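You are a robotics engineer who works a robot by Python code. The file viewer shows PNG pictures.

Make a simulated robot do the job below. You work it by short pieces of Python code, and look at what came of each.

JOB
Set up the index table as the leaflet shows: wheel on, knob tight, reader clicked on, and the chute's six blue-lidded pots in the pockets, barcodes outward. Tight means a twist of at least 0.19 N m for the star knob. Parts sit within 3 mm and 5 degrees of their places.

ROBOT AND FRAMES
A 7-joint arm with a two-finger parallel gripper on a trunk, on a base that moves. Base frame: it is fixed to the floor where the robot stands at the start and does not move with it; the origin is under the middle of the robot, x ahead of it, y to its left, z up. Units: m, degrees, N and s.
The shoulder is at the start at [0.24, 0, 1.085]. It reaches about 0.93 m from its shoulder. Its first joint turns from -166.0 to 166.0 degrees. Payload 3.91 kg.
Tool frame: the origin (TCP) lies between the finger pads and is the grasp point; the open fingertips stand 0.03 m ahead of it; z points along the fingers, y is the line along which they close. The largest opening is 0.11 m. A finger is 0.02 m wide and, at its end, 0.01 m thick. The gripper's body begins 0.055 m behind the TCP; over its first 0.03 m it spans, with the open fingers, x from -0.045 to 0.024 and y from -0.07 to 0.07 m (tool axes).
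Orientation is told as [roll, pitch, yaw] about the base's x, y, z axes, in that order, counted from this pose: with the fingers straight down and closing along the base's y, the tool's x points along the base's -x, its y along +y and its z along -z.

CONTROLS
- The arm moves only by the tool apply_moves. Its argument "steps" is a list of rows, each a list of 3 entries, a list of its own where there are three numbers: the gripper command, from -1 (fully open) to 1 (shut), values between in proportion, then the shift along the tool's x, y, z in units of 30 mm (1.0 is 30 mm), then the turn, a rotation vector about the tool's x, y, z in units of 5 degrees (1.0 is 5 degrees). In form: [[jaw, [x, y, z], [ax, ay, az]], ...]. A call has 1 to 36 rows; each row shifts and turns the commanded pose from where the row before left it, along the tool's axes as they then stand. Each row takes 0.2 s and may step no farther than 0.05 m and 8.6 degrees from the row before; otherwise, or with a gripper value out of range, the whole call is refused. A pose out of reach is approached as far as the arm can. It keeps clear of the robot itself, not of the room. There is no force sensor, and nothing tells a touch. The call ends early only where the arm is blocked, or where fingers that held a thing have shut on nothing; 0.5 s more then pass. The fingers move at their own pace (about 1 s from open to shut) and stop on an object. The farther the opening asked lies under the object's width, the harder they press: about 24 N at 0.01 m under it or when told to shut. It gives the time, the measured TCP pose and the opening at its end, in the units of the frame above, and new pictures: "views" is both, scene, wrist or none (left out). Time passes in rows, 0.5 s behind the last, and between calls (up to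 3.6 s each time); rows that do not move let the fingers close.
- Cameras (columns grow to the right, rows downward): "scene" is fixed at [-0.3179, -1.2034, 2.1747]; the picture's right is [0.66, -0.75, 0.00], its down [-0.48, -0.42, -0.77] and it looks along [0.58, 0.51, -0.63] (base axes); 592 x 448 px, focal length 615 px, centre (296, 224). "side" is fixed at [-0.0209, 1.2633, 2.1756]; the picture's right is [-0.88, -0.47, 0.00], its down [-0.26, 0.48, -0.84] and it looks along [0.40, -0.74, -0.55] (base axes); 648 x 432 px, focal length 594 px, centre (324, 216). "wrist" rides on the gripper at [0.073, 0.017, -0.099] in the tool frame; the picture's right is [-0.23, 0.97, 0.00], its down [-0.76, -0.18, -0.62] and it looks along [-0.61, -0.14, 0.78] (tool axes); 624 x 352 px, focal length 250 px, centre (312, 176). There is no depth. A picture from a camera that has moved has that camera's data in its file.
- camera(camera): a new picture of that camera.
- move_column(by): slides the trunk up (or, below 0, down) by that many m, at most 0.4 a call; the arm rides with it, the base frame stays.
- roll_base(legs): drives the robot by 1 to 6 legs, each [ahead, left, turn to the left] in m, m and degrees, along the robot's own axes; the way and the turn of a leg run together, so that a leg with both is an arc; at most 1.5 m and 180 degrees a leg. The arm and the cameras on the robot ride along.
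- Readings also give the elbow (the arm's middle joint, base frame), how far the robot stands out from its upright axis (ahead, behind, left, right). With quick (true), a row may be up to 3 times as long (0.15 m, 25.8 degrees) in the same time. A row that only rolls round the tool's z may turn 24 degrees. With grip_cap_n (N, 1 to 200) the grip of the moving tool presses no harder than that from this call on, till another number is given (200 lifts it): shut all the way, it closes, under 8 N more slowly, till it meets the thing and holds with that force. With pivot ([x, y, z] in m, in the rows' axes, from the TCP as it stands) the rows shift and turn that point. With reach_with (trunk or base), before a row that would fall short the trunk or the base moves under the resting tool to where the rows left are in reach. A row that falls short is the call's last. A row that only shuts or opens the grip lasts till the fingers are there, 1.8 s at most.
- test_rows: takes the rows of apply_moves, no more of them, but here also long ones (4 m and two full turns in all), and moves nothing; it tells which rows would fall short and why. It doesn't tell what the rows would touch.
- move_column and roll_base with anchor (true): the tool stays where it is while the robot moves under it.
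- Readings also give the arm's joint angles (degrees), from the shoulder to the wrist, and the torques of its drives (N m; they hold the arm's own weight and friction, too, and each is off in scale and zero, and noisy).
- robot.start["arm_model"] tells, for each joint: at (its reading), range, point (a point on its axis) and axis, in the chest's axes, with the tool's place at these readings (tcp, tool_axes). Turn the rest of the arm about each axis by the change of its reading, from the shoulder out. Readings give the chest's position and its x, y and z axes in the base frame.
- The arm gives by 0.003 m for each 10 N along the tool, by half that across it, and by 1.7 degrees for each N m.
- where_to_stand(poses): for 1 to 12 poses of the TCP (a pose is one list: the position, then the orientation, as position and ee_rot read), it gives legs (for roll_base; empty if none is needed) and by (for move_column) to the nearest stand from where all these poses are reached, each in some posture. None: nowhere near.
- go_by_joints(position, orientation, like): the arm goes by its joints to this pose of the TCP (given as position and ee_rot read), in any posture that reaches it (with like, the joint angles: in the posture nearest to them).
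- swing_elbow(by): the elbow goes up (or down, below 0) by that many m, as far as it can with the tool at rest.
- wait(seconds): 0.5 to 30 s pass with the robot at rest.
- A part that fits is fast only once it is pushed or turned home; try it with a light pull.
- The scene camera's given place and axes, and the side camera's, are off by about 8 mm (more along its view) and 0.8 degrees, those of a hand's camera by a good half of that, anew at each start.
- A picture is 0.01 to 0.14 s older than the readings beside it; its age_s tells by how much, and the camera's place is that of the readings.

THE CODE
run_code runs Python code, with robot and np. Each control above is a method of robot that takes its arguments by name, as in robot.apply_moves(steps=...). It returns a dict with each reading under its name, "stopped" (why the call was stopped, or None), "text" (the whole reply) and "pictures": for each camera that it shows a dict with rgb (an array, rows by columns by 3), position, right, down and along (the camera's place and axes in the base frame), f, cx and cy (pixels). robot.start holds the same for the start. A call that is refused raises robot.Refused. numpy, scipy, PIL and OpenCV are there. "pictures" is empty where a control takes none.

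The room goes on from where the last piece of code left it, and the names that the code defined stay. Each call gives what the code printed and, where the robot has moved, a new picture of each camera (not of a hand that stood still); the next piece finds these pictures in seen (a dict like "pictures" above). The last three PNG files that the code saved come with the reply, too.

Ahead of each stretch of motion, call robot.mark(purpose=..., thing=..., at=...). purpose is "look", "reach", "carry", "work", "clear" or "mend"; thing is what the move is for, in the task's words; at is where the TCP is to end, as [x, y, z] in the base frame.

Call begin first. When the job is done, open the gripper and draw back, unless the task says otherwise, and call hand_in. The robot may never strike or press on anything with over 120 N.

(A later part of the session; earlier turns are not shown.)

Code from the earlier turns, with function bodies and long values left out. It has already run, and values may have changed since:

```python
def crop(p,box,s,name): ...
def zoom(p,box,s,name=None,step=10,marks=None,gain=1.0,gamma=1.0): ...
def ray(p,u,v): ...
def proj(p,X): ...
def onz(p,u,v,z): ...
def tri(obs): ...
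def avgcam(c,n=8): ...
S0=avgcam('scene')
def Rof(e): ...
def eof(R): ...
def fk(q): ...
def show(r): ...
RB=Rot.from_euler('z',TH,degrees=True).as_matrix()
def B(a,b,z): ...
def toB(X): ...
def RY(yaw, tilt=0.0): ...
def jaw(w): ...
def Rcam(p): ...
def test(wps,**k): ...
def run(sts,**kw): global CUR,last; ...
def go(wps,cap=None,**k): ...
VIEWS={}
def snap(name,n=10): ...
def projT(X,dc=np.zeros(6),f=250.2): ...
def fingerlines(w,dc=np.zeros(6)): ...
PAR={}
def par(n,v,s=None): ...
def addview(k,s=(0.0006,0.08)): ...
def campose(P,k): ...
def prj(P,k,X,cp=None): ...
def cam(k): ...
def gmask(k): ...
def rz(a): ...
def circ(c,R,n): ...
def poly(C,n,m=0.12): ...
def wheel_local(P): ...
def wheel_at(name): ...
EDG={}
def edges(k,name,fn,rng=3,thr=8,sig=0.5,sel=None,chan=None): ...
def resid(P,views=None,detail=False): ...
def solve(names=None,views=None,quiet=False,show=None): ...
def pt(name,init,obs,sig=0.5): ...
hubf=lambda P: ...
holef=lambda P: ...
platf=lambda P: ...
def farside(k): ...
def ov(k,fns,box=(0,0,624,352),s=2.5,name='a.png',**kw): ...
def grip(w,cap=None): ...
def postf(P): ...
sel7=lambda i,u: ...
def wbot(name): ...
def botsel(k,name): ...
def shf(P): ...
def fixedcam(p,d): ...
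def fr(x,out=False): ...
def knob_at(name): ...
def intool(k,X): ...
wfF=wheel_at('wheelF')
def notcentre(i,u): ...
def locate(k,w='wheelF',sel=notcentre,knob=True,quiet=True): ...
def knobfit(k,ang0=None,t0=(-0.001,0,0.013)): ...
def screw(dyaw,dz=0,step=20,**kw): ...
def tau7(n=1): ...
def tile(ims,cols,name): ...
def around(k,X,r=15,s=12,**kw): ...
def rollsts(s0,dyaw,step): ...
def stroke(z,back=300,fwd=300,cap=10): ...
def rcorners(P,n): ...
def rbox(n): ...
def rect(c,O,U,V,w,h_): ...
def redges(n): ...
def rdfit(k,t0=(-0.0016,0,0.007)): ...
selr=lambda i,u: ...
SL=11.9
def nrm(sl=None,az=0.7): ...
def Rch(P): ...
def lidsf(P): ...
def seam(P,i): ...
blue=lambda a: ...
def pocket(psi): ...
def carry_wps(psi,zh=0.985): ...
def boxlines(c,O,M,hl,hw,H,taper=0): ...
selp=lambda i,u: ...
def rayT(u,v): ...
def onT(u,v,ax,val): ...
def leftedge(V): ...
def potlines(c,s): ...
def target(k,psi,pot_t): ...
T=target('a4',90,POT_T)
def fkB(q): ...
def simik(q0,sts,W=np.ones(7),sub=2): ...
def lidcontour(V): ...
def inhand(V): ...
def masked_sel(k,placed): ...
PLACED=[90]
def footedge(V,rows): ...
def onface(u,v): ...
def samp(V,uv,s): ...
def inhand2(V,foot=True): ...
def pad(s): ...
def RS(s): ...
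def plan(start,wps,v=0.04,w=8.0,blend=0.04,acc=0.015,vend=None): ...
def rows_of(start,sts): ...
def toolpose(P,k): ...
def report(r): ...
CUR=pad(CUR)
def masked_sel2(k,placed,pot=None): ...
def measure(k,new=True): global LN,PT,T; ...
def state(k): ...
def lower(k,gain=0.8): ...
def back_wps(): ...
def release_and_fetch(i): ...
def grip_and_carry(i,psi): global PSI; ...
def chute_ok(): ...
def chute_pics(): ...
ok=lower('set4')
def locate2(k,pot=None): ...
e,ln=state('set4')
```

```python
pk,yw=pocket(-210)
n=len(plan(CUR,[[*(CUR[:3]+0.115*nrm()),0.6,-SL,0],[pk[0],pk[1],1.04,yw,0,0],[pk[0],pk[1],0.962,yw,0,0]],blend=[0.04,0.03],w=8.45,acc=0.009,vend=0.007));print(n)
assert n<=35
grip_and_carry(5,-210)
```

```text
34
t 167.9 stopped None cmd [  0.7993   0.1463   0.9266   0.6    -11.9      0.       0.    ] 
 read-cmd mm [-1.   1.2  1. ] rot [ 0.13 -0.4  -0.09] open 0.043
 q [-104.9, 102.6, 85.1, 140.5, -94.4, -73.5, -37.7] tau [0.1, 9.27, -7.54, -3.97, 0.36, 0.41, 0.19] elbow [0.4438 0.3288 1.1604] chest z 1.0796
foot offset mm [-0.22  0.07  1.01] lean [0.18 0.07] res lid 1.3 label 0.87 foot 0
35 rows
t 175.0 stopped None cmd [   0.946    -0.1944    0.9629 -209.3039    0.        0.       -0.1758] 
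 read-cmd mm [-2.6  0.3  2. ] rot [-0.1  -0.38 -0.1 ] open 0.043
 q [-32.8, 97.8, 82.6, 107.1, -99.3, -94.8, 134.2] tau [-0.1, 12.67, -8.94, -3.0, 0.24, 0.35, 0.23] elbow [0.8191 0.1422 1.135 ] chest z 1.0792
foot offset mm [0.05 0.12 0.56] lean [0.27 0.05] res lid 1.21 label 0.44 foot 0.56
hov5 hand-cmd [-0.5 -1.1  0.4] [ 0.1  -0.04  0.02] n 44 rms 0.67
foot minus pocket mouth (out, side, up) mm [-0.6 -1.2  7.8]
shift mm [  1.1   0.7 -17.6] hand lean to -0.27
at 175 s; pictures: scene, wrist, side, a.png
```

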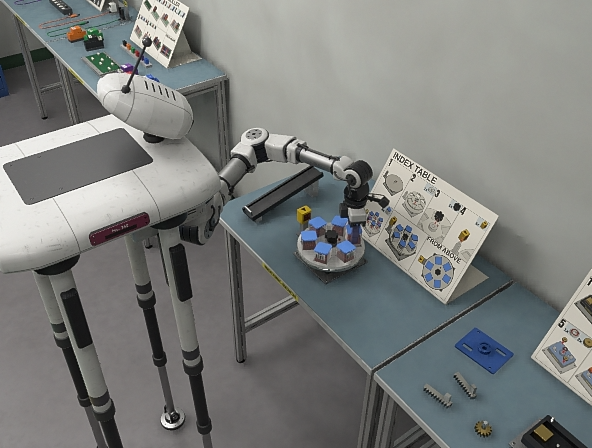

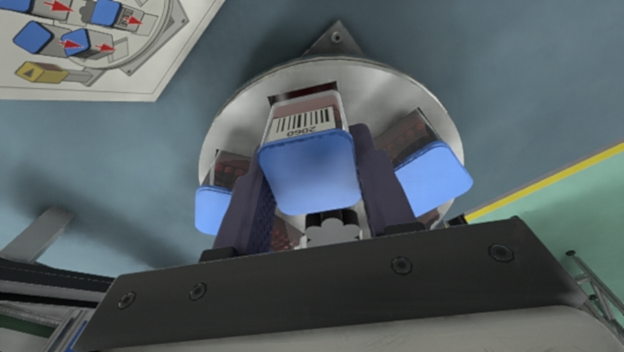

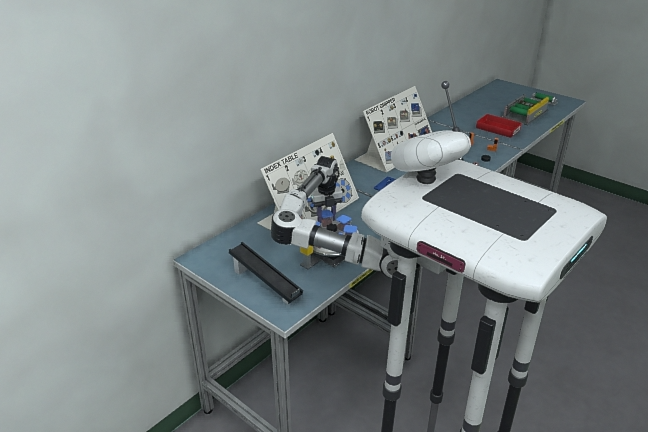

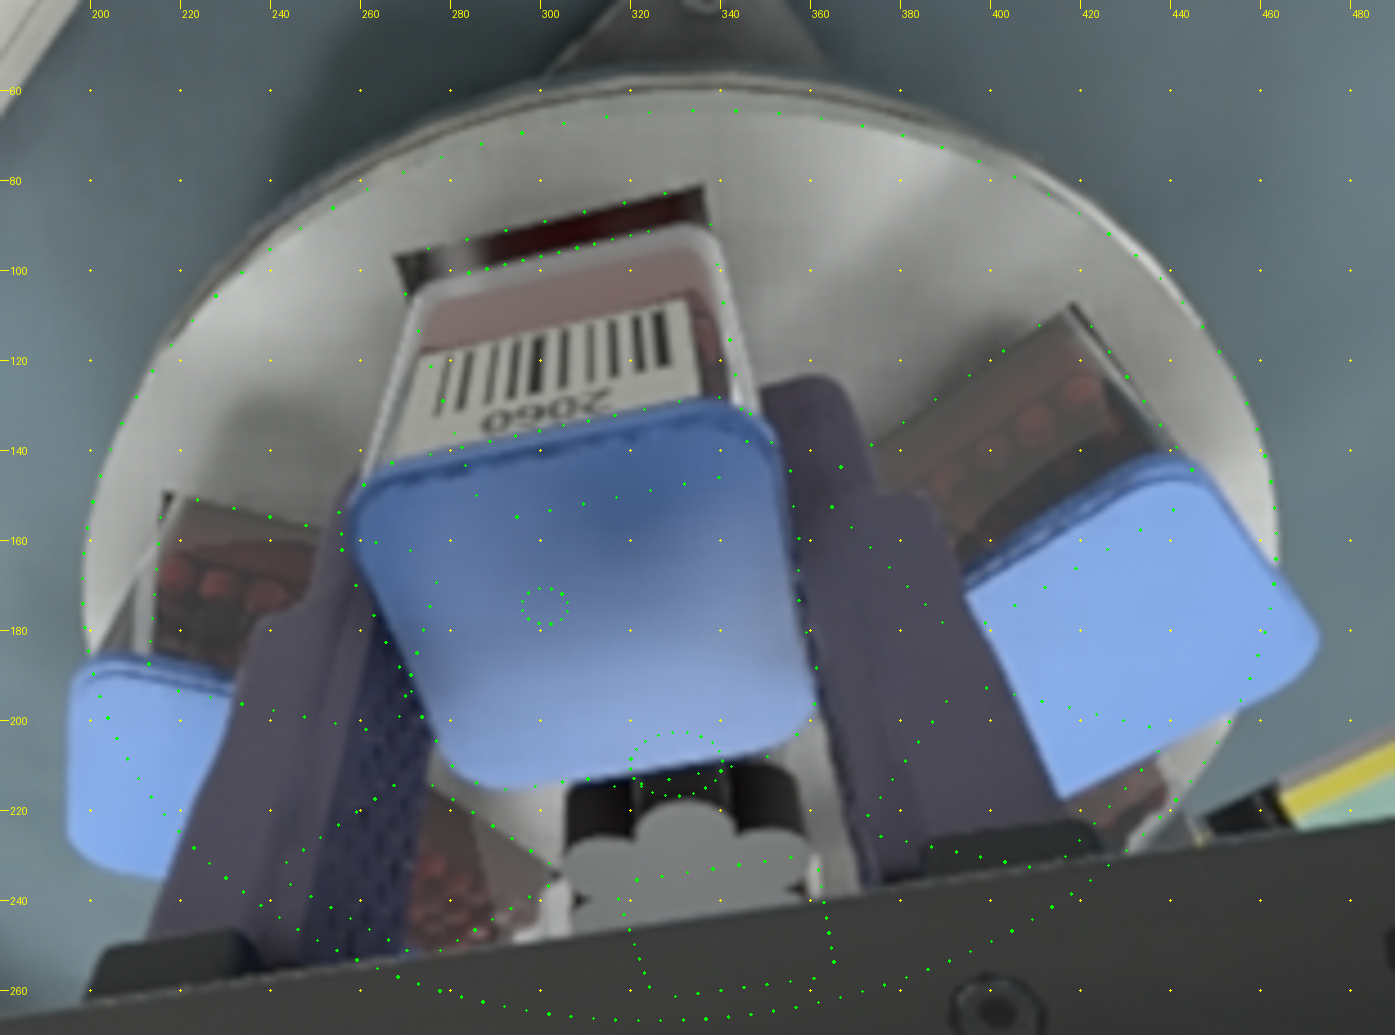

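```python
s=CUR.copy();s[:2]+=0.7*(T[:2]-CUR[:2]);s[2]-=0.0045;s[6]=LN
go([s],v=0.003,acc=0.003,vend=0.002)
measure('hov5b')
ok=lower('set5');print(ok)
```

```text
t 175.8 stopped None cmd [   0.9468   -0.1939    0.9584 -209.3039    0.        0.       -0.2681] 
 read-cmd mm [-1.7 -2.5 -0.2] rot [ 0.36 -0.17 -0.2 ] open 0.043
 q [-32.6, 97.4, 83.1, 106.6, -99.0, -94.8, 134.4] tau [-0.43, 13.48, -9.03, -3.3, 0.26, 0.36, 0.22] elbow [0.8194 0.1397 1.1322] chest z 1.0792
foot offset mm [0.12 0.14 0.57] lean [0.33 0.02] res lid 1.39 label 0.44 foot 0.54
hov5b hand-cmd [ 0.2 -1.3  0.2] [ 0.13 -0.05  0.01] n 46 rms 0.83
foot minus pocket mouth (out, side, up) mm [ 0.6 -0.1  3.1]
shift mm [ -0.4   0.4 -12.9] hand lean to -0.33
t 176.9 stopped None cmd [   0.9465   -0.1936    0.9517 -209.3039    0.        0.       -0.3349] 
 read-cmd mm [-1.5 -0.2  0. ] rot [ 0.33 -0.23 -0.2 ] open 0.043
 q [-32.7, 96.7, 83.7, 107.0, -98.3, -94.4, 134.4] tau [-0.1, 13.0, -9.14, -2.76, 0.1, 0.2, 0.26] elbow [0.8197 0.1407 1.1266] chest z 1.0792
foot offset mm [-0.11  0.08  0.54] lean [0.07 0.11] res lid 1.51 label 0.46 foot 0
set5i hand-cmd [ 0.6 -1.2 -0.9] [ 0.06 -0.05  0.  ] n 38 rms 0.71
foot minus pocket mouth (out, side, up) mm [ 0.2  0.3 -4.6] lean left -0.3
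t 177.8 stopped None cmd [   0.9465   -0.1936    0.9449 -209.3039    0.        0.       -0.3349] 
 read-cmd mm [-2.3 -0.3  1.9] rot [-0.04 -0.48 -0.1 ] open 0.043
 q [-33.0, 97.1, 84.6, 107.3, -98.3, -93.2, 134.4] tau [0.65, 12.47, -6.44, -2.73, -0.45, -0.38, 0.24] elbow [0.8182 0.1442 1.1232] chest z 1.0793
foot offset mm [-0.2   0.04  0.73] lean [0.06 0.14] res lid 1.66 label 0.46 foot 0
set5 hand-cmd [ 0.6 -1.1  1. ] [ 0.09 -0.05  0.  ] n 40 rms 0.87
foot minus pocket mouth (out, side, up) mm [ 0.1  0.4 -9.7] lean left -0.3
True
at 178 s; pictures: scene, wrist, side, a.png, b.png
```

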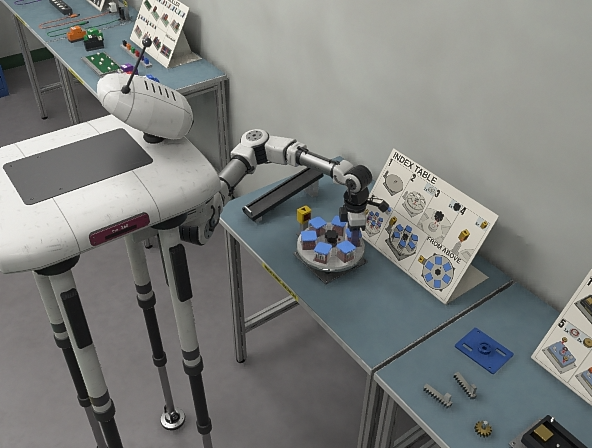

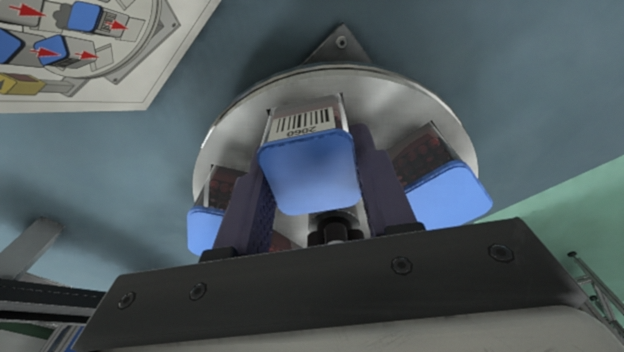

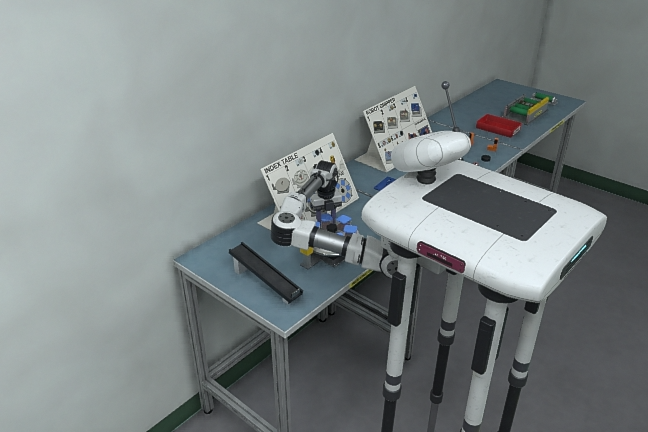

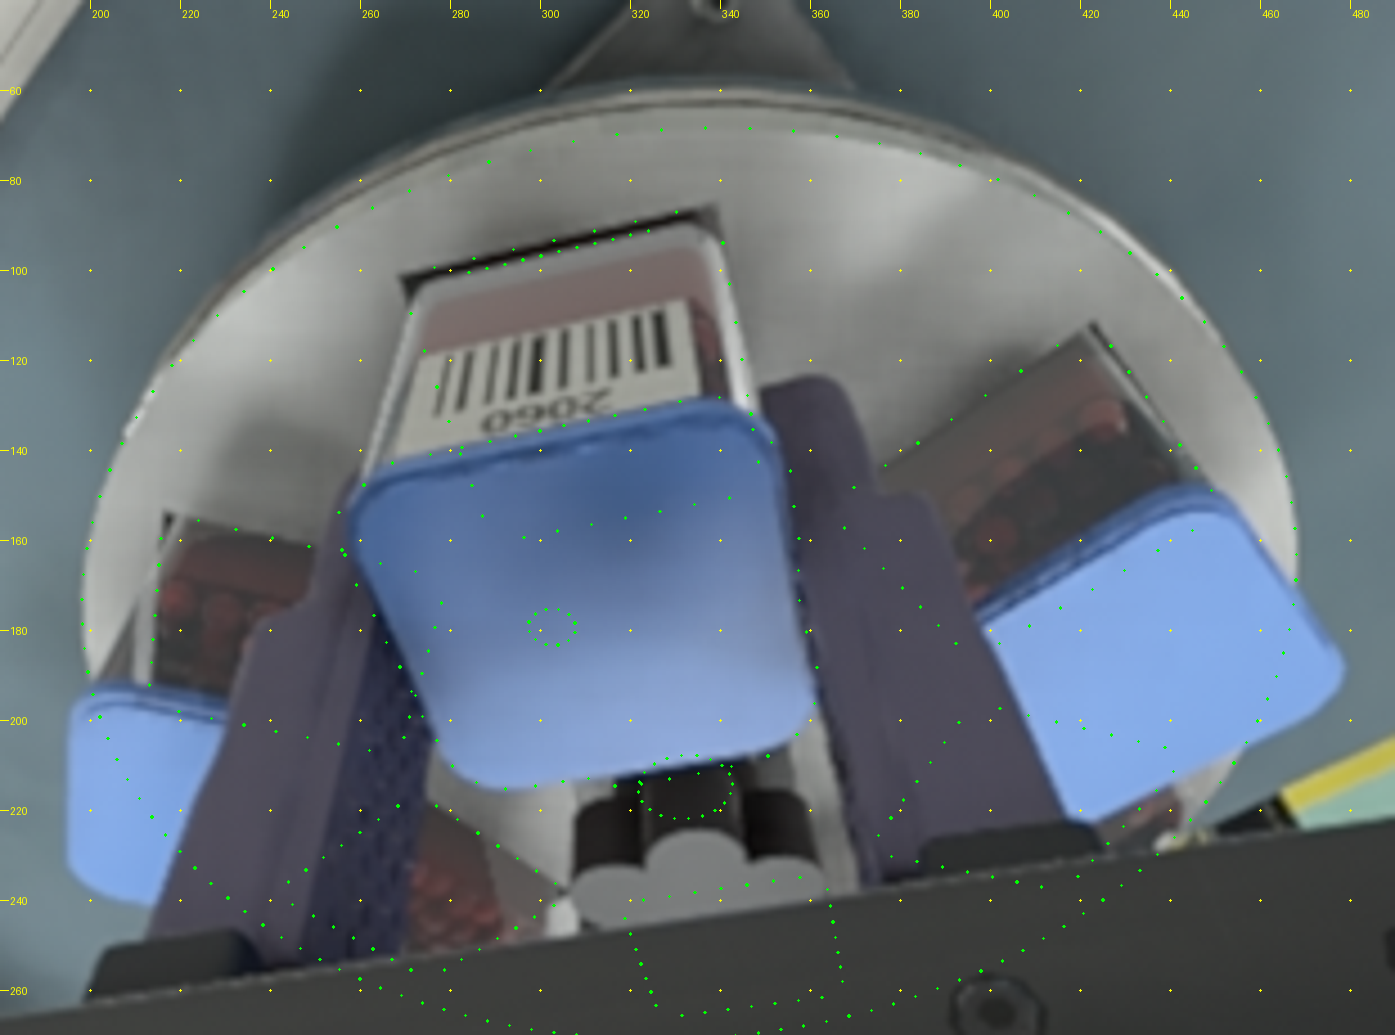

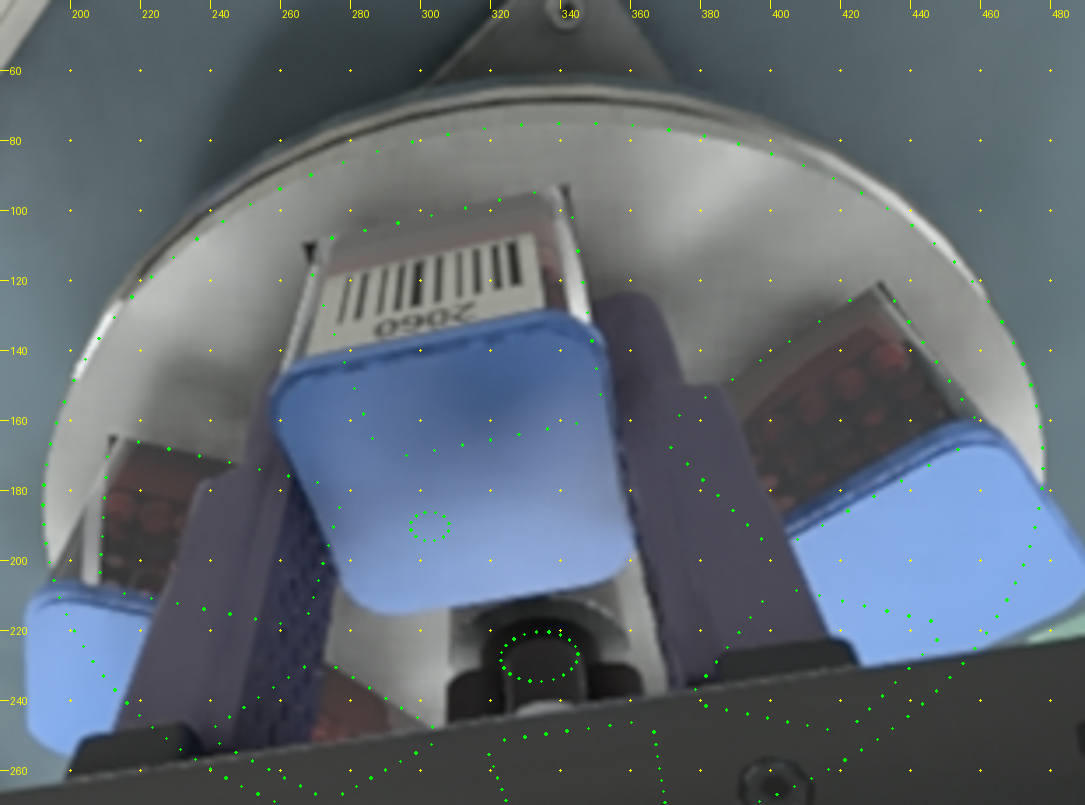

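```python
end=[0.89,-0.16,1.14,CUR[3],0,0.11]
robot.mark(purpose='clear',thing='sixth blue-lidded pot',at=list(B(*end[:3])))
grip(0.057);PLACED.append(PSI)
go([[CUR[0],CUR[1],1.04,CUR[3],0,0.057],end],blend=0.04,acc=0.012,vend=0.008,cap=200)
E=snap('end');addview('end',(0.003,0.15));PAR['v_end'][:3]=[0.0007,-0.0005,0]
for rng in(2,1.2):
    edges('end','wheelF',wfF,rng=rng,sel=(lambda f:(lambda i,u:i<120 and f(i,u)))(masked_sel2('end',PLACED)));solve(['v_end'],views=['end'],quiet=True)
print(PAR['v_end'])
fs=[]
for psi in PLACED:
    pk,yw=pocket(psi);n='lidE%d'%psi;par(n,[0,0,0],[0.01,0.01,10])
    def f(P,pk=pk,yw=yw,n=n):
        X,T_=poly([[-.0225,-.0217,0],[.0225,-.0217,0],[.0225,.0217,0],[-.0225,.0217,0]],7,0.22);M=rz(yw+P[n][2]);return X@M.T+pk+[P[n][0],P[n][1],0.0395],T_@M.T
    for rng in(2.5,1.5):
        edges('end',n,f,rng=rng,thr=5,chan=blue);solve([n],views=['end'],quiet=True)
    print(psi,'lid off pocket mm',np.round(PAR[n][:2]*1000,1),'deg',PAR[n][2].round(1));fs.append(f)
ov('end',fs,box=(130,0,430,190),s=5,step=0)
SE=avgcam('scene',3);DE=avgcam('side',3)
tile([zoom(S0,(200,135,592,448),2,step=0),zoom(SE,(200,135,592,448),2,step=0),zoom(SE,(285,195,375,285),7,step=0),zoom(DE,(285,195,375,285),7,step=0)],2,'b.png')
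```

```text
t 178.8 stopped None cmd [   0.9465   -0.1936    0.9449 -209.3039    0.        0.057    -0.3349] 
 read-cmd mm [-1.9 -0.2  0.1] rot [-0.12 -0.2  -0.1 ] open 0.0572
 q [-33.1, 96.9, 84.8, 107.4, -98.3, -93.2, 134.4] tau [0.52, 13.84, -9.24, -3.92, 0.11, 0.18, 0.22] elbow [0.8182 0.144  1.1256] chest z 1.0792
t 181.1 stopped None cmd [   0.89     -0.16      1.14   -209.3039    0.        0.11      0.    ] 
 read-cmd mm [-2.5  0.3  1.1] rot [ 0.17 -0.1  -0.2 ] open 0.1088
 q [-38.5, 110.3, 63.6, 105.5, -117.8, -108.2, 133.0] tau [0.32, 11.81, -7.35, -6.49, 0.16, 0.23, 0.32] elbow [0.7774 0.1606 1.2192] chest z 1.0794
[ 0.0008  0.0007 -0.0014  0.0139 -0.0103  0.    ]
90 lid off pocket mm [0.3 1. ] deg 0.4
30 lid off pocket mm [0.9 0.1] deg -0.2
-30 lid off pocket mm [ 1.4 -0.4] deg 0.3
-90 lid off pocket mm [ 0.7 -0.8] deg -0.5
-150 lid off pocket mm [-0.1 -0.4] deg 0.2
-210 lid off pocket mm [-0.6  1.5] deg -0.5
scene noise 0.5375251080895627
side noise 0.5423911568119815
at 181 s; pictures: scene, wrist, side, a.png, b.png
```

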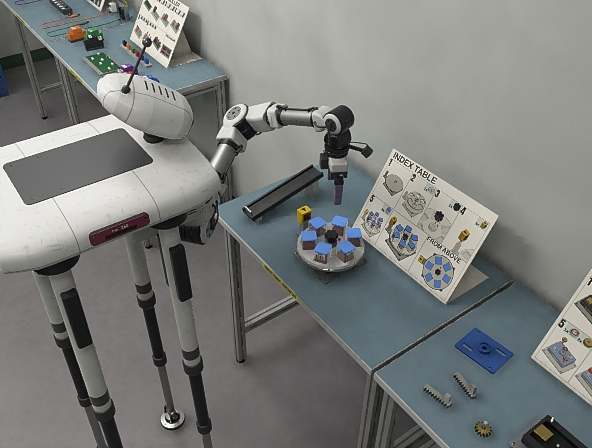

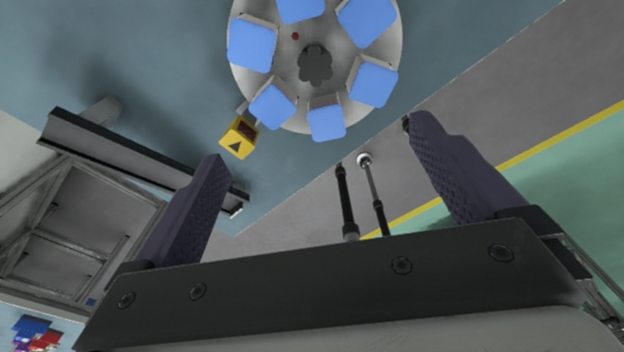

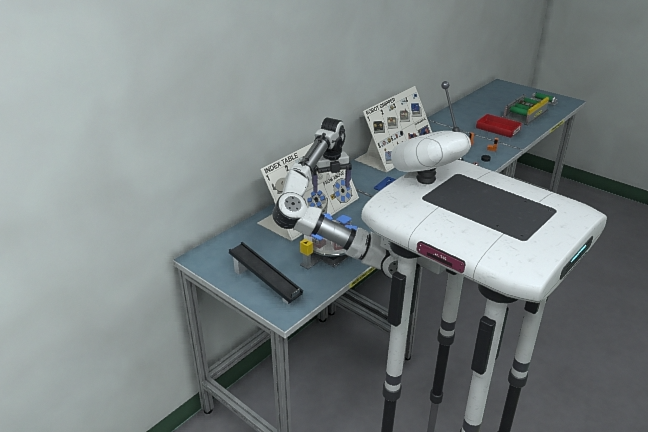

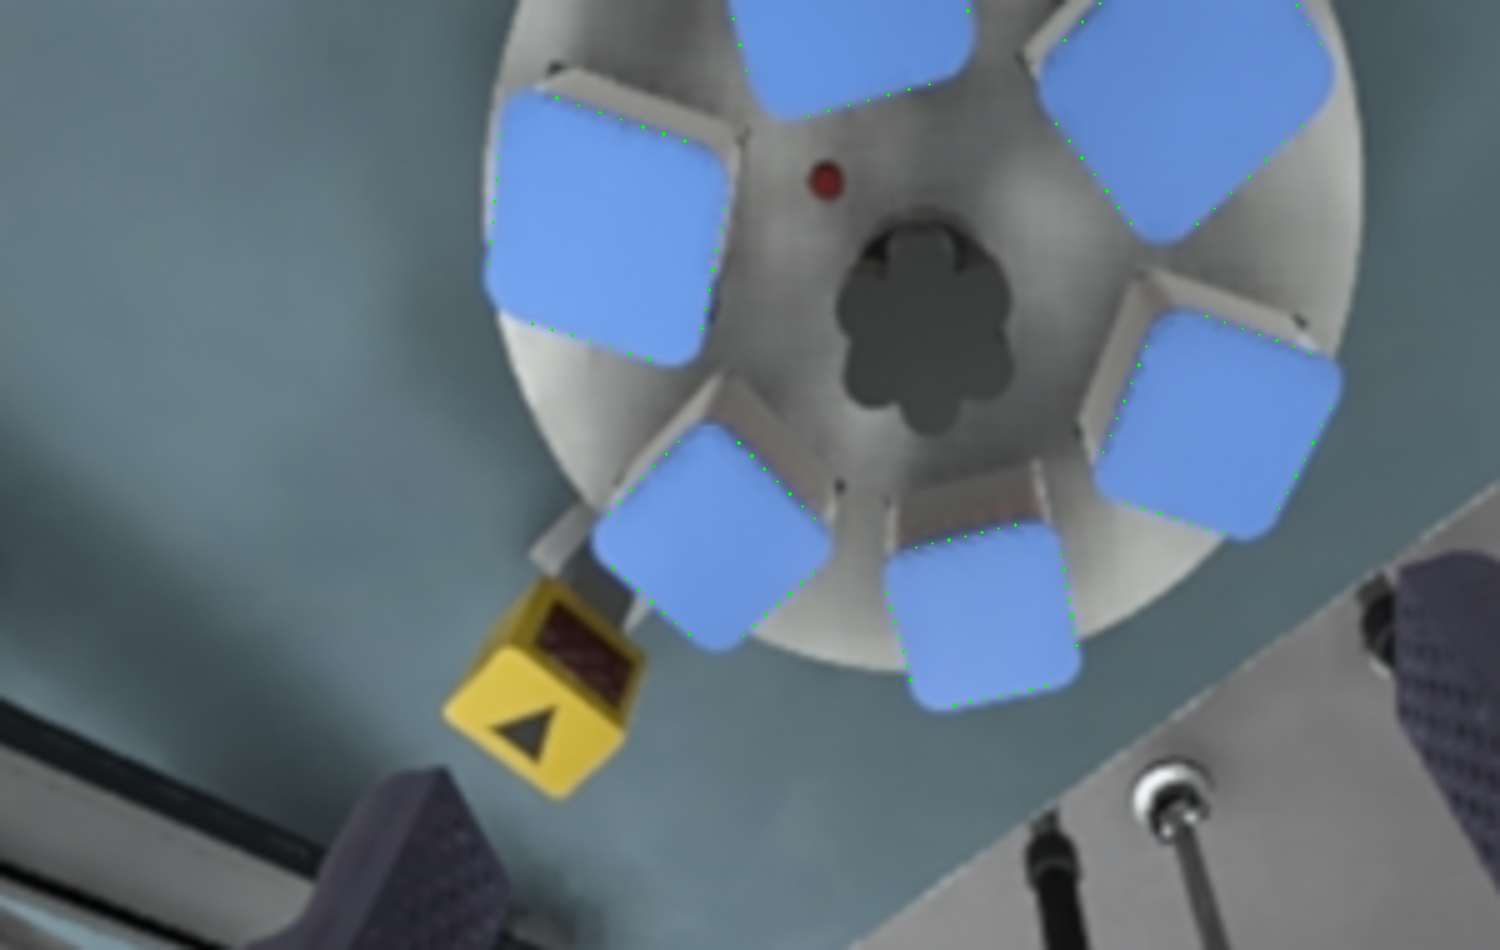

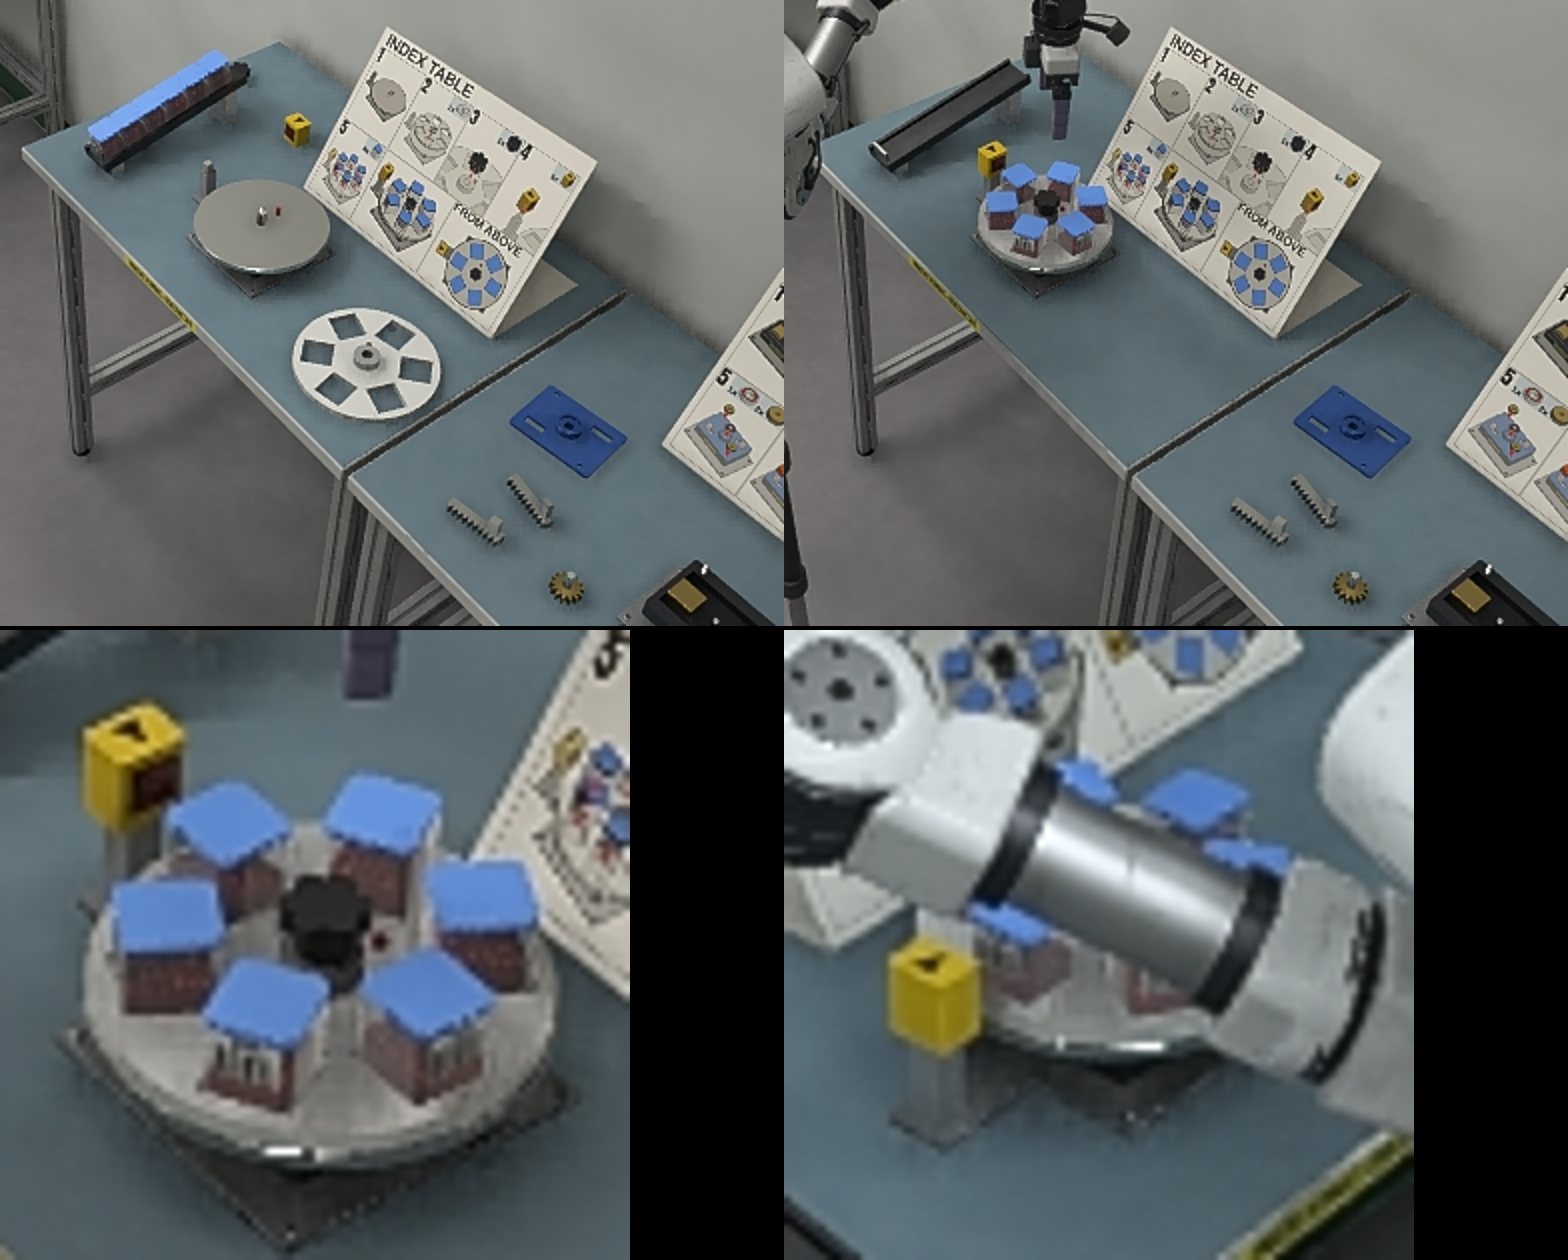

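Request:
hand_in()

```text
Handed in.
```

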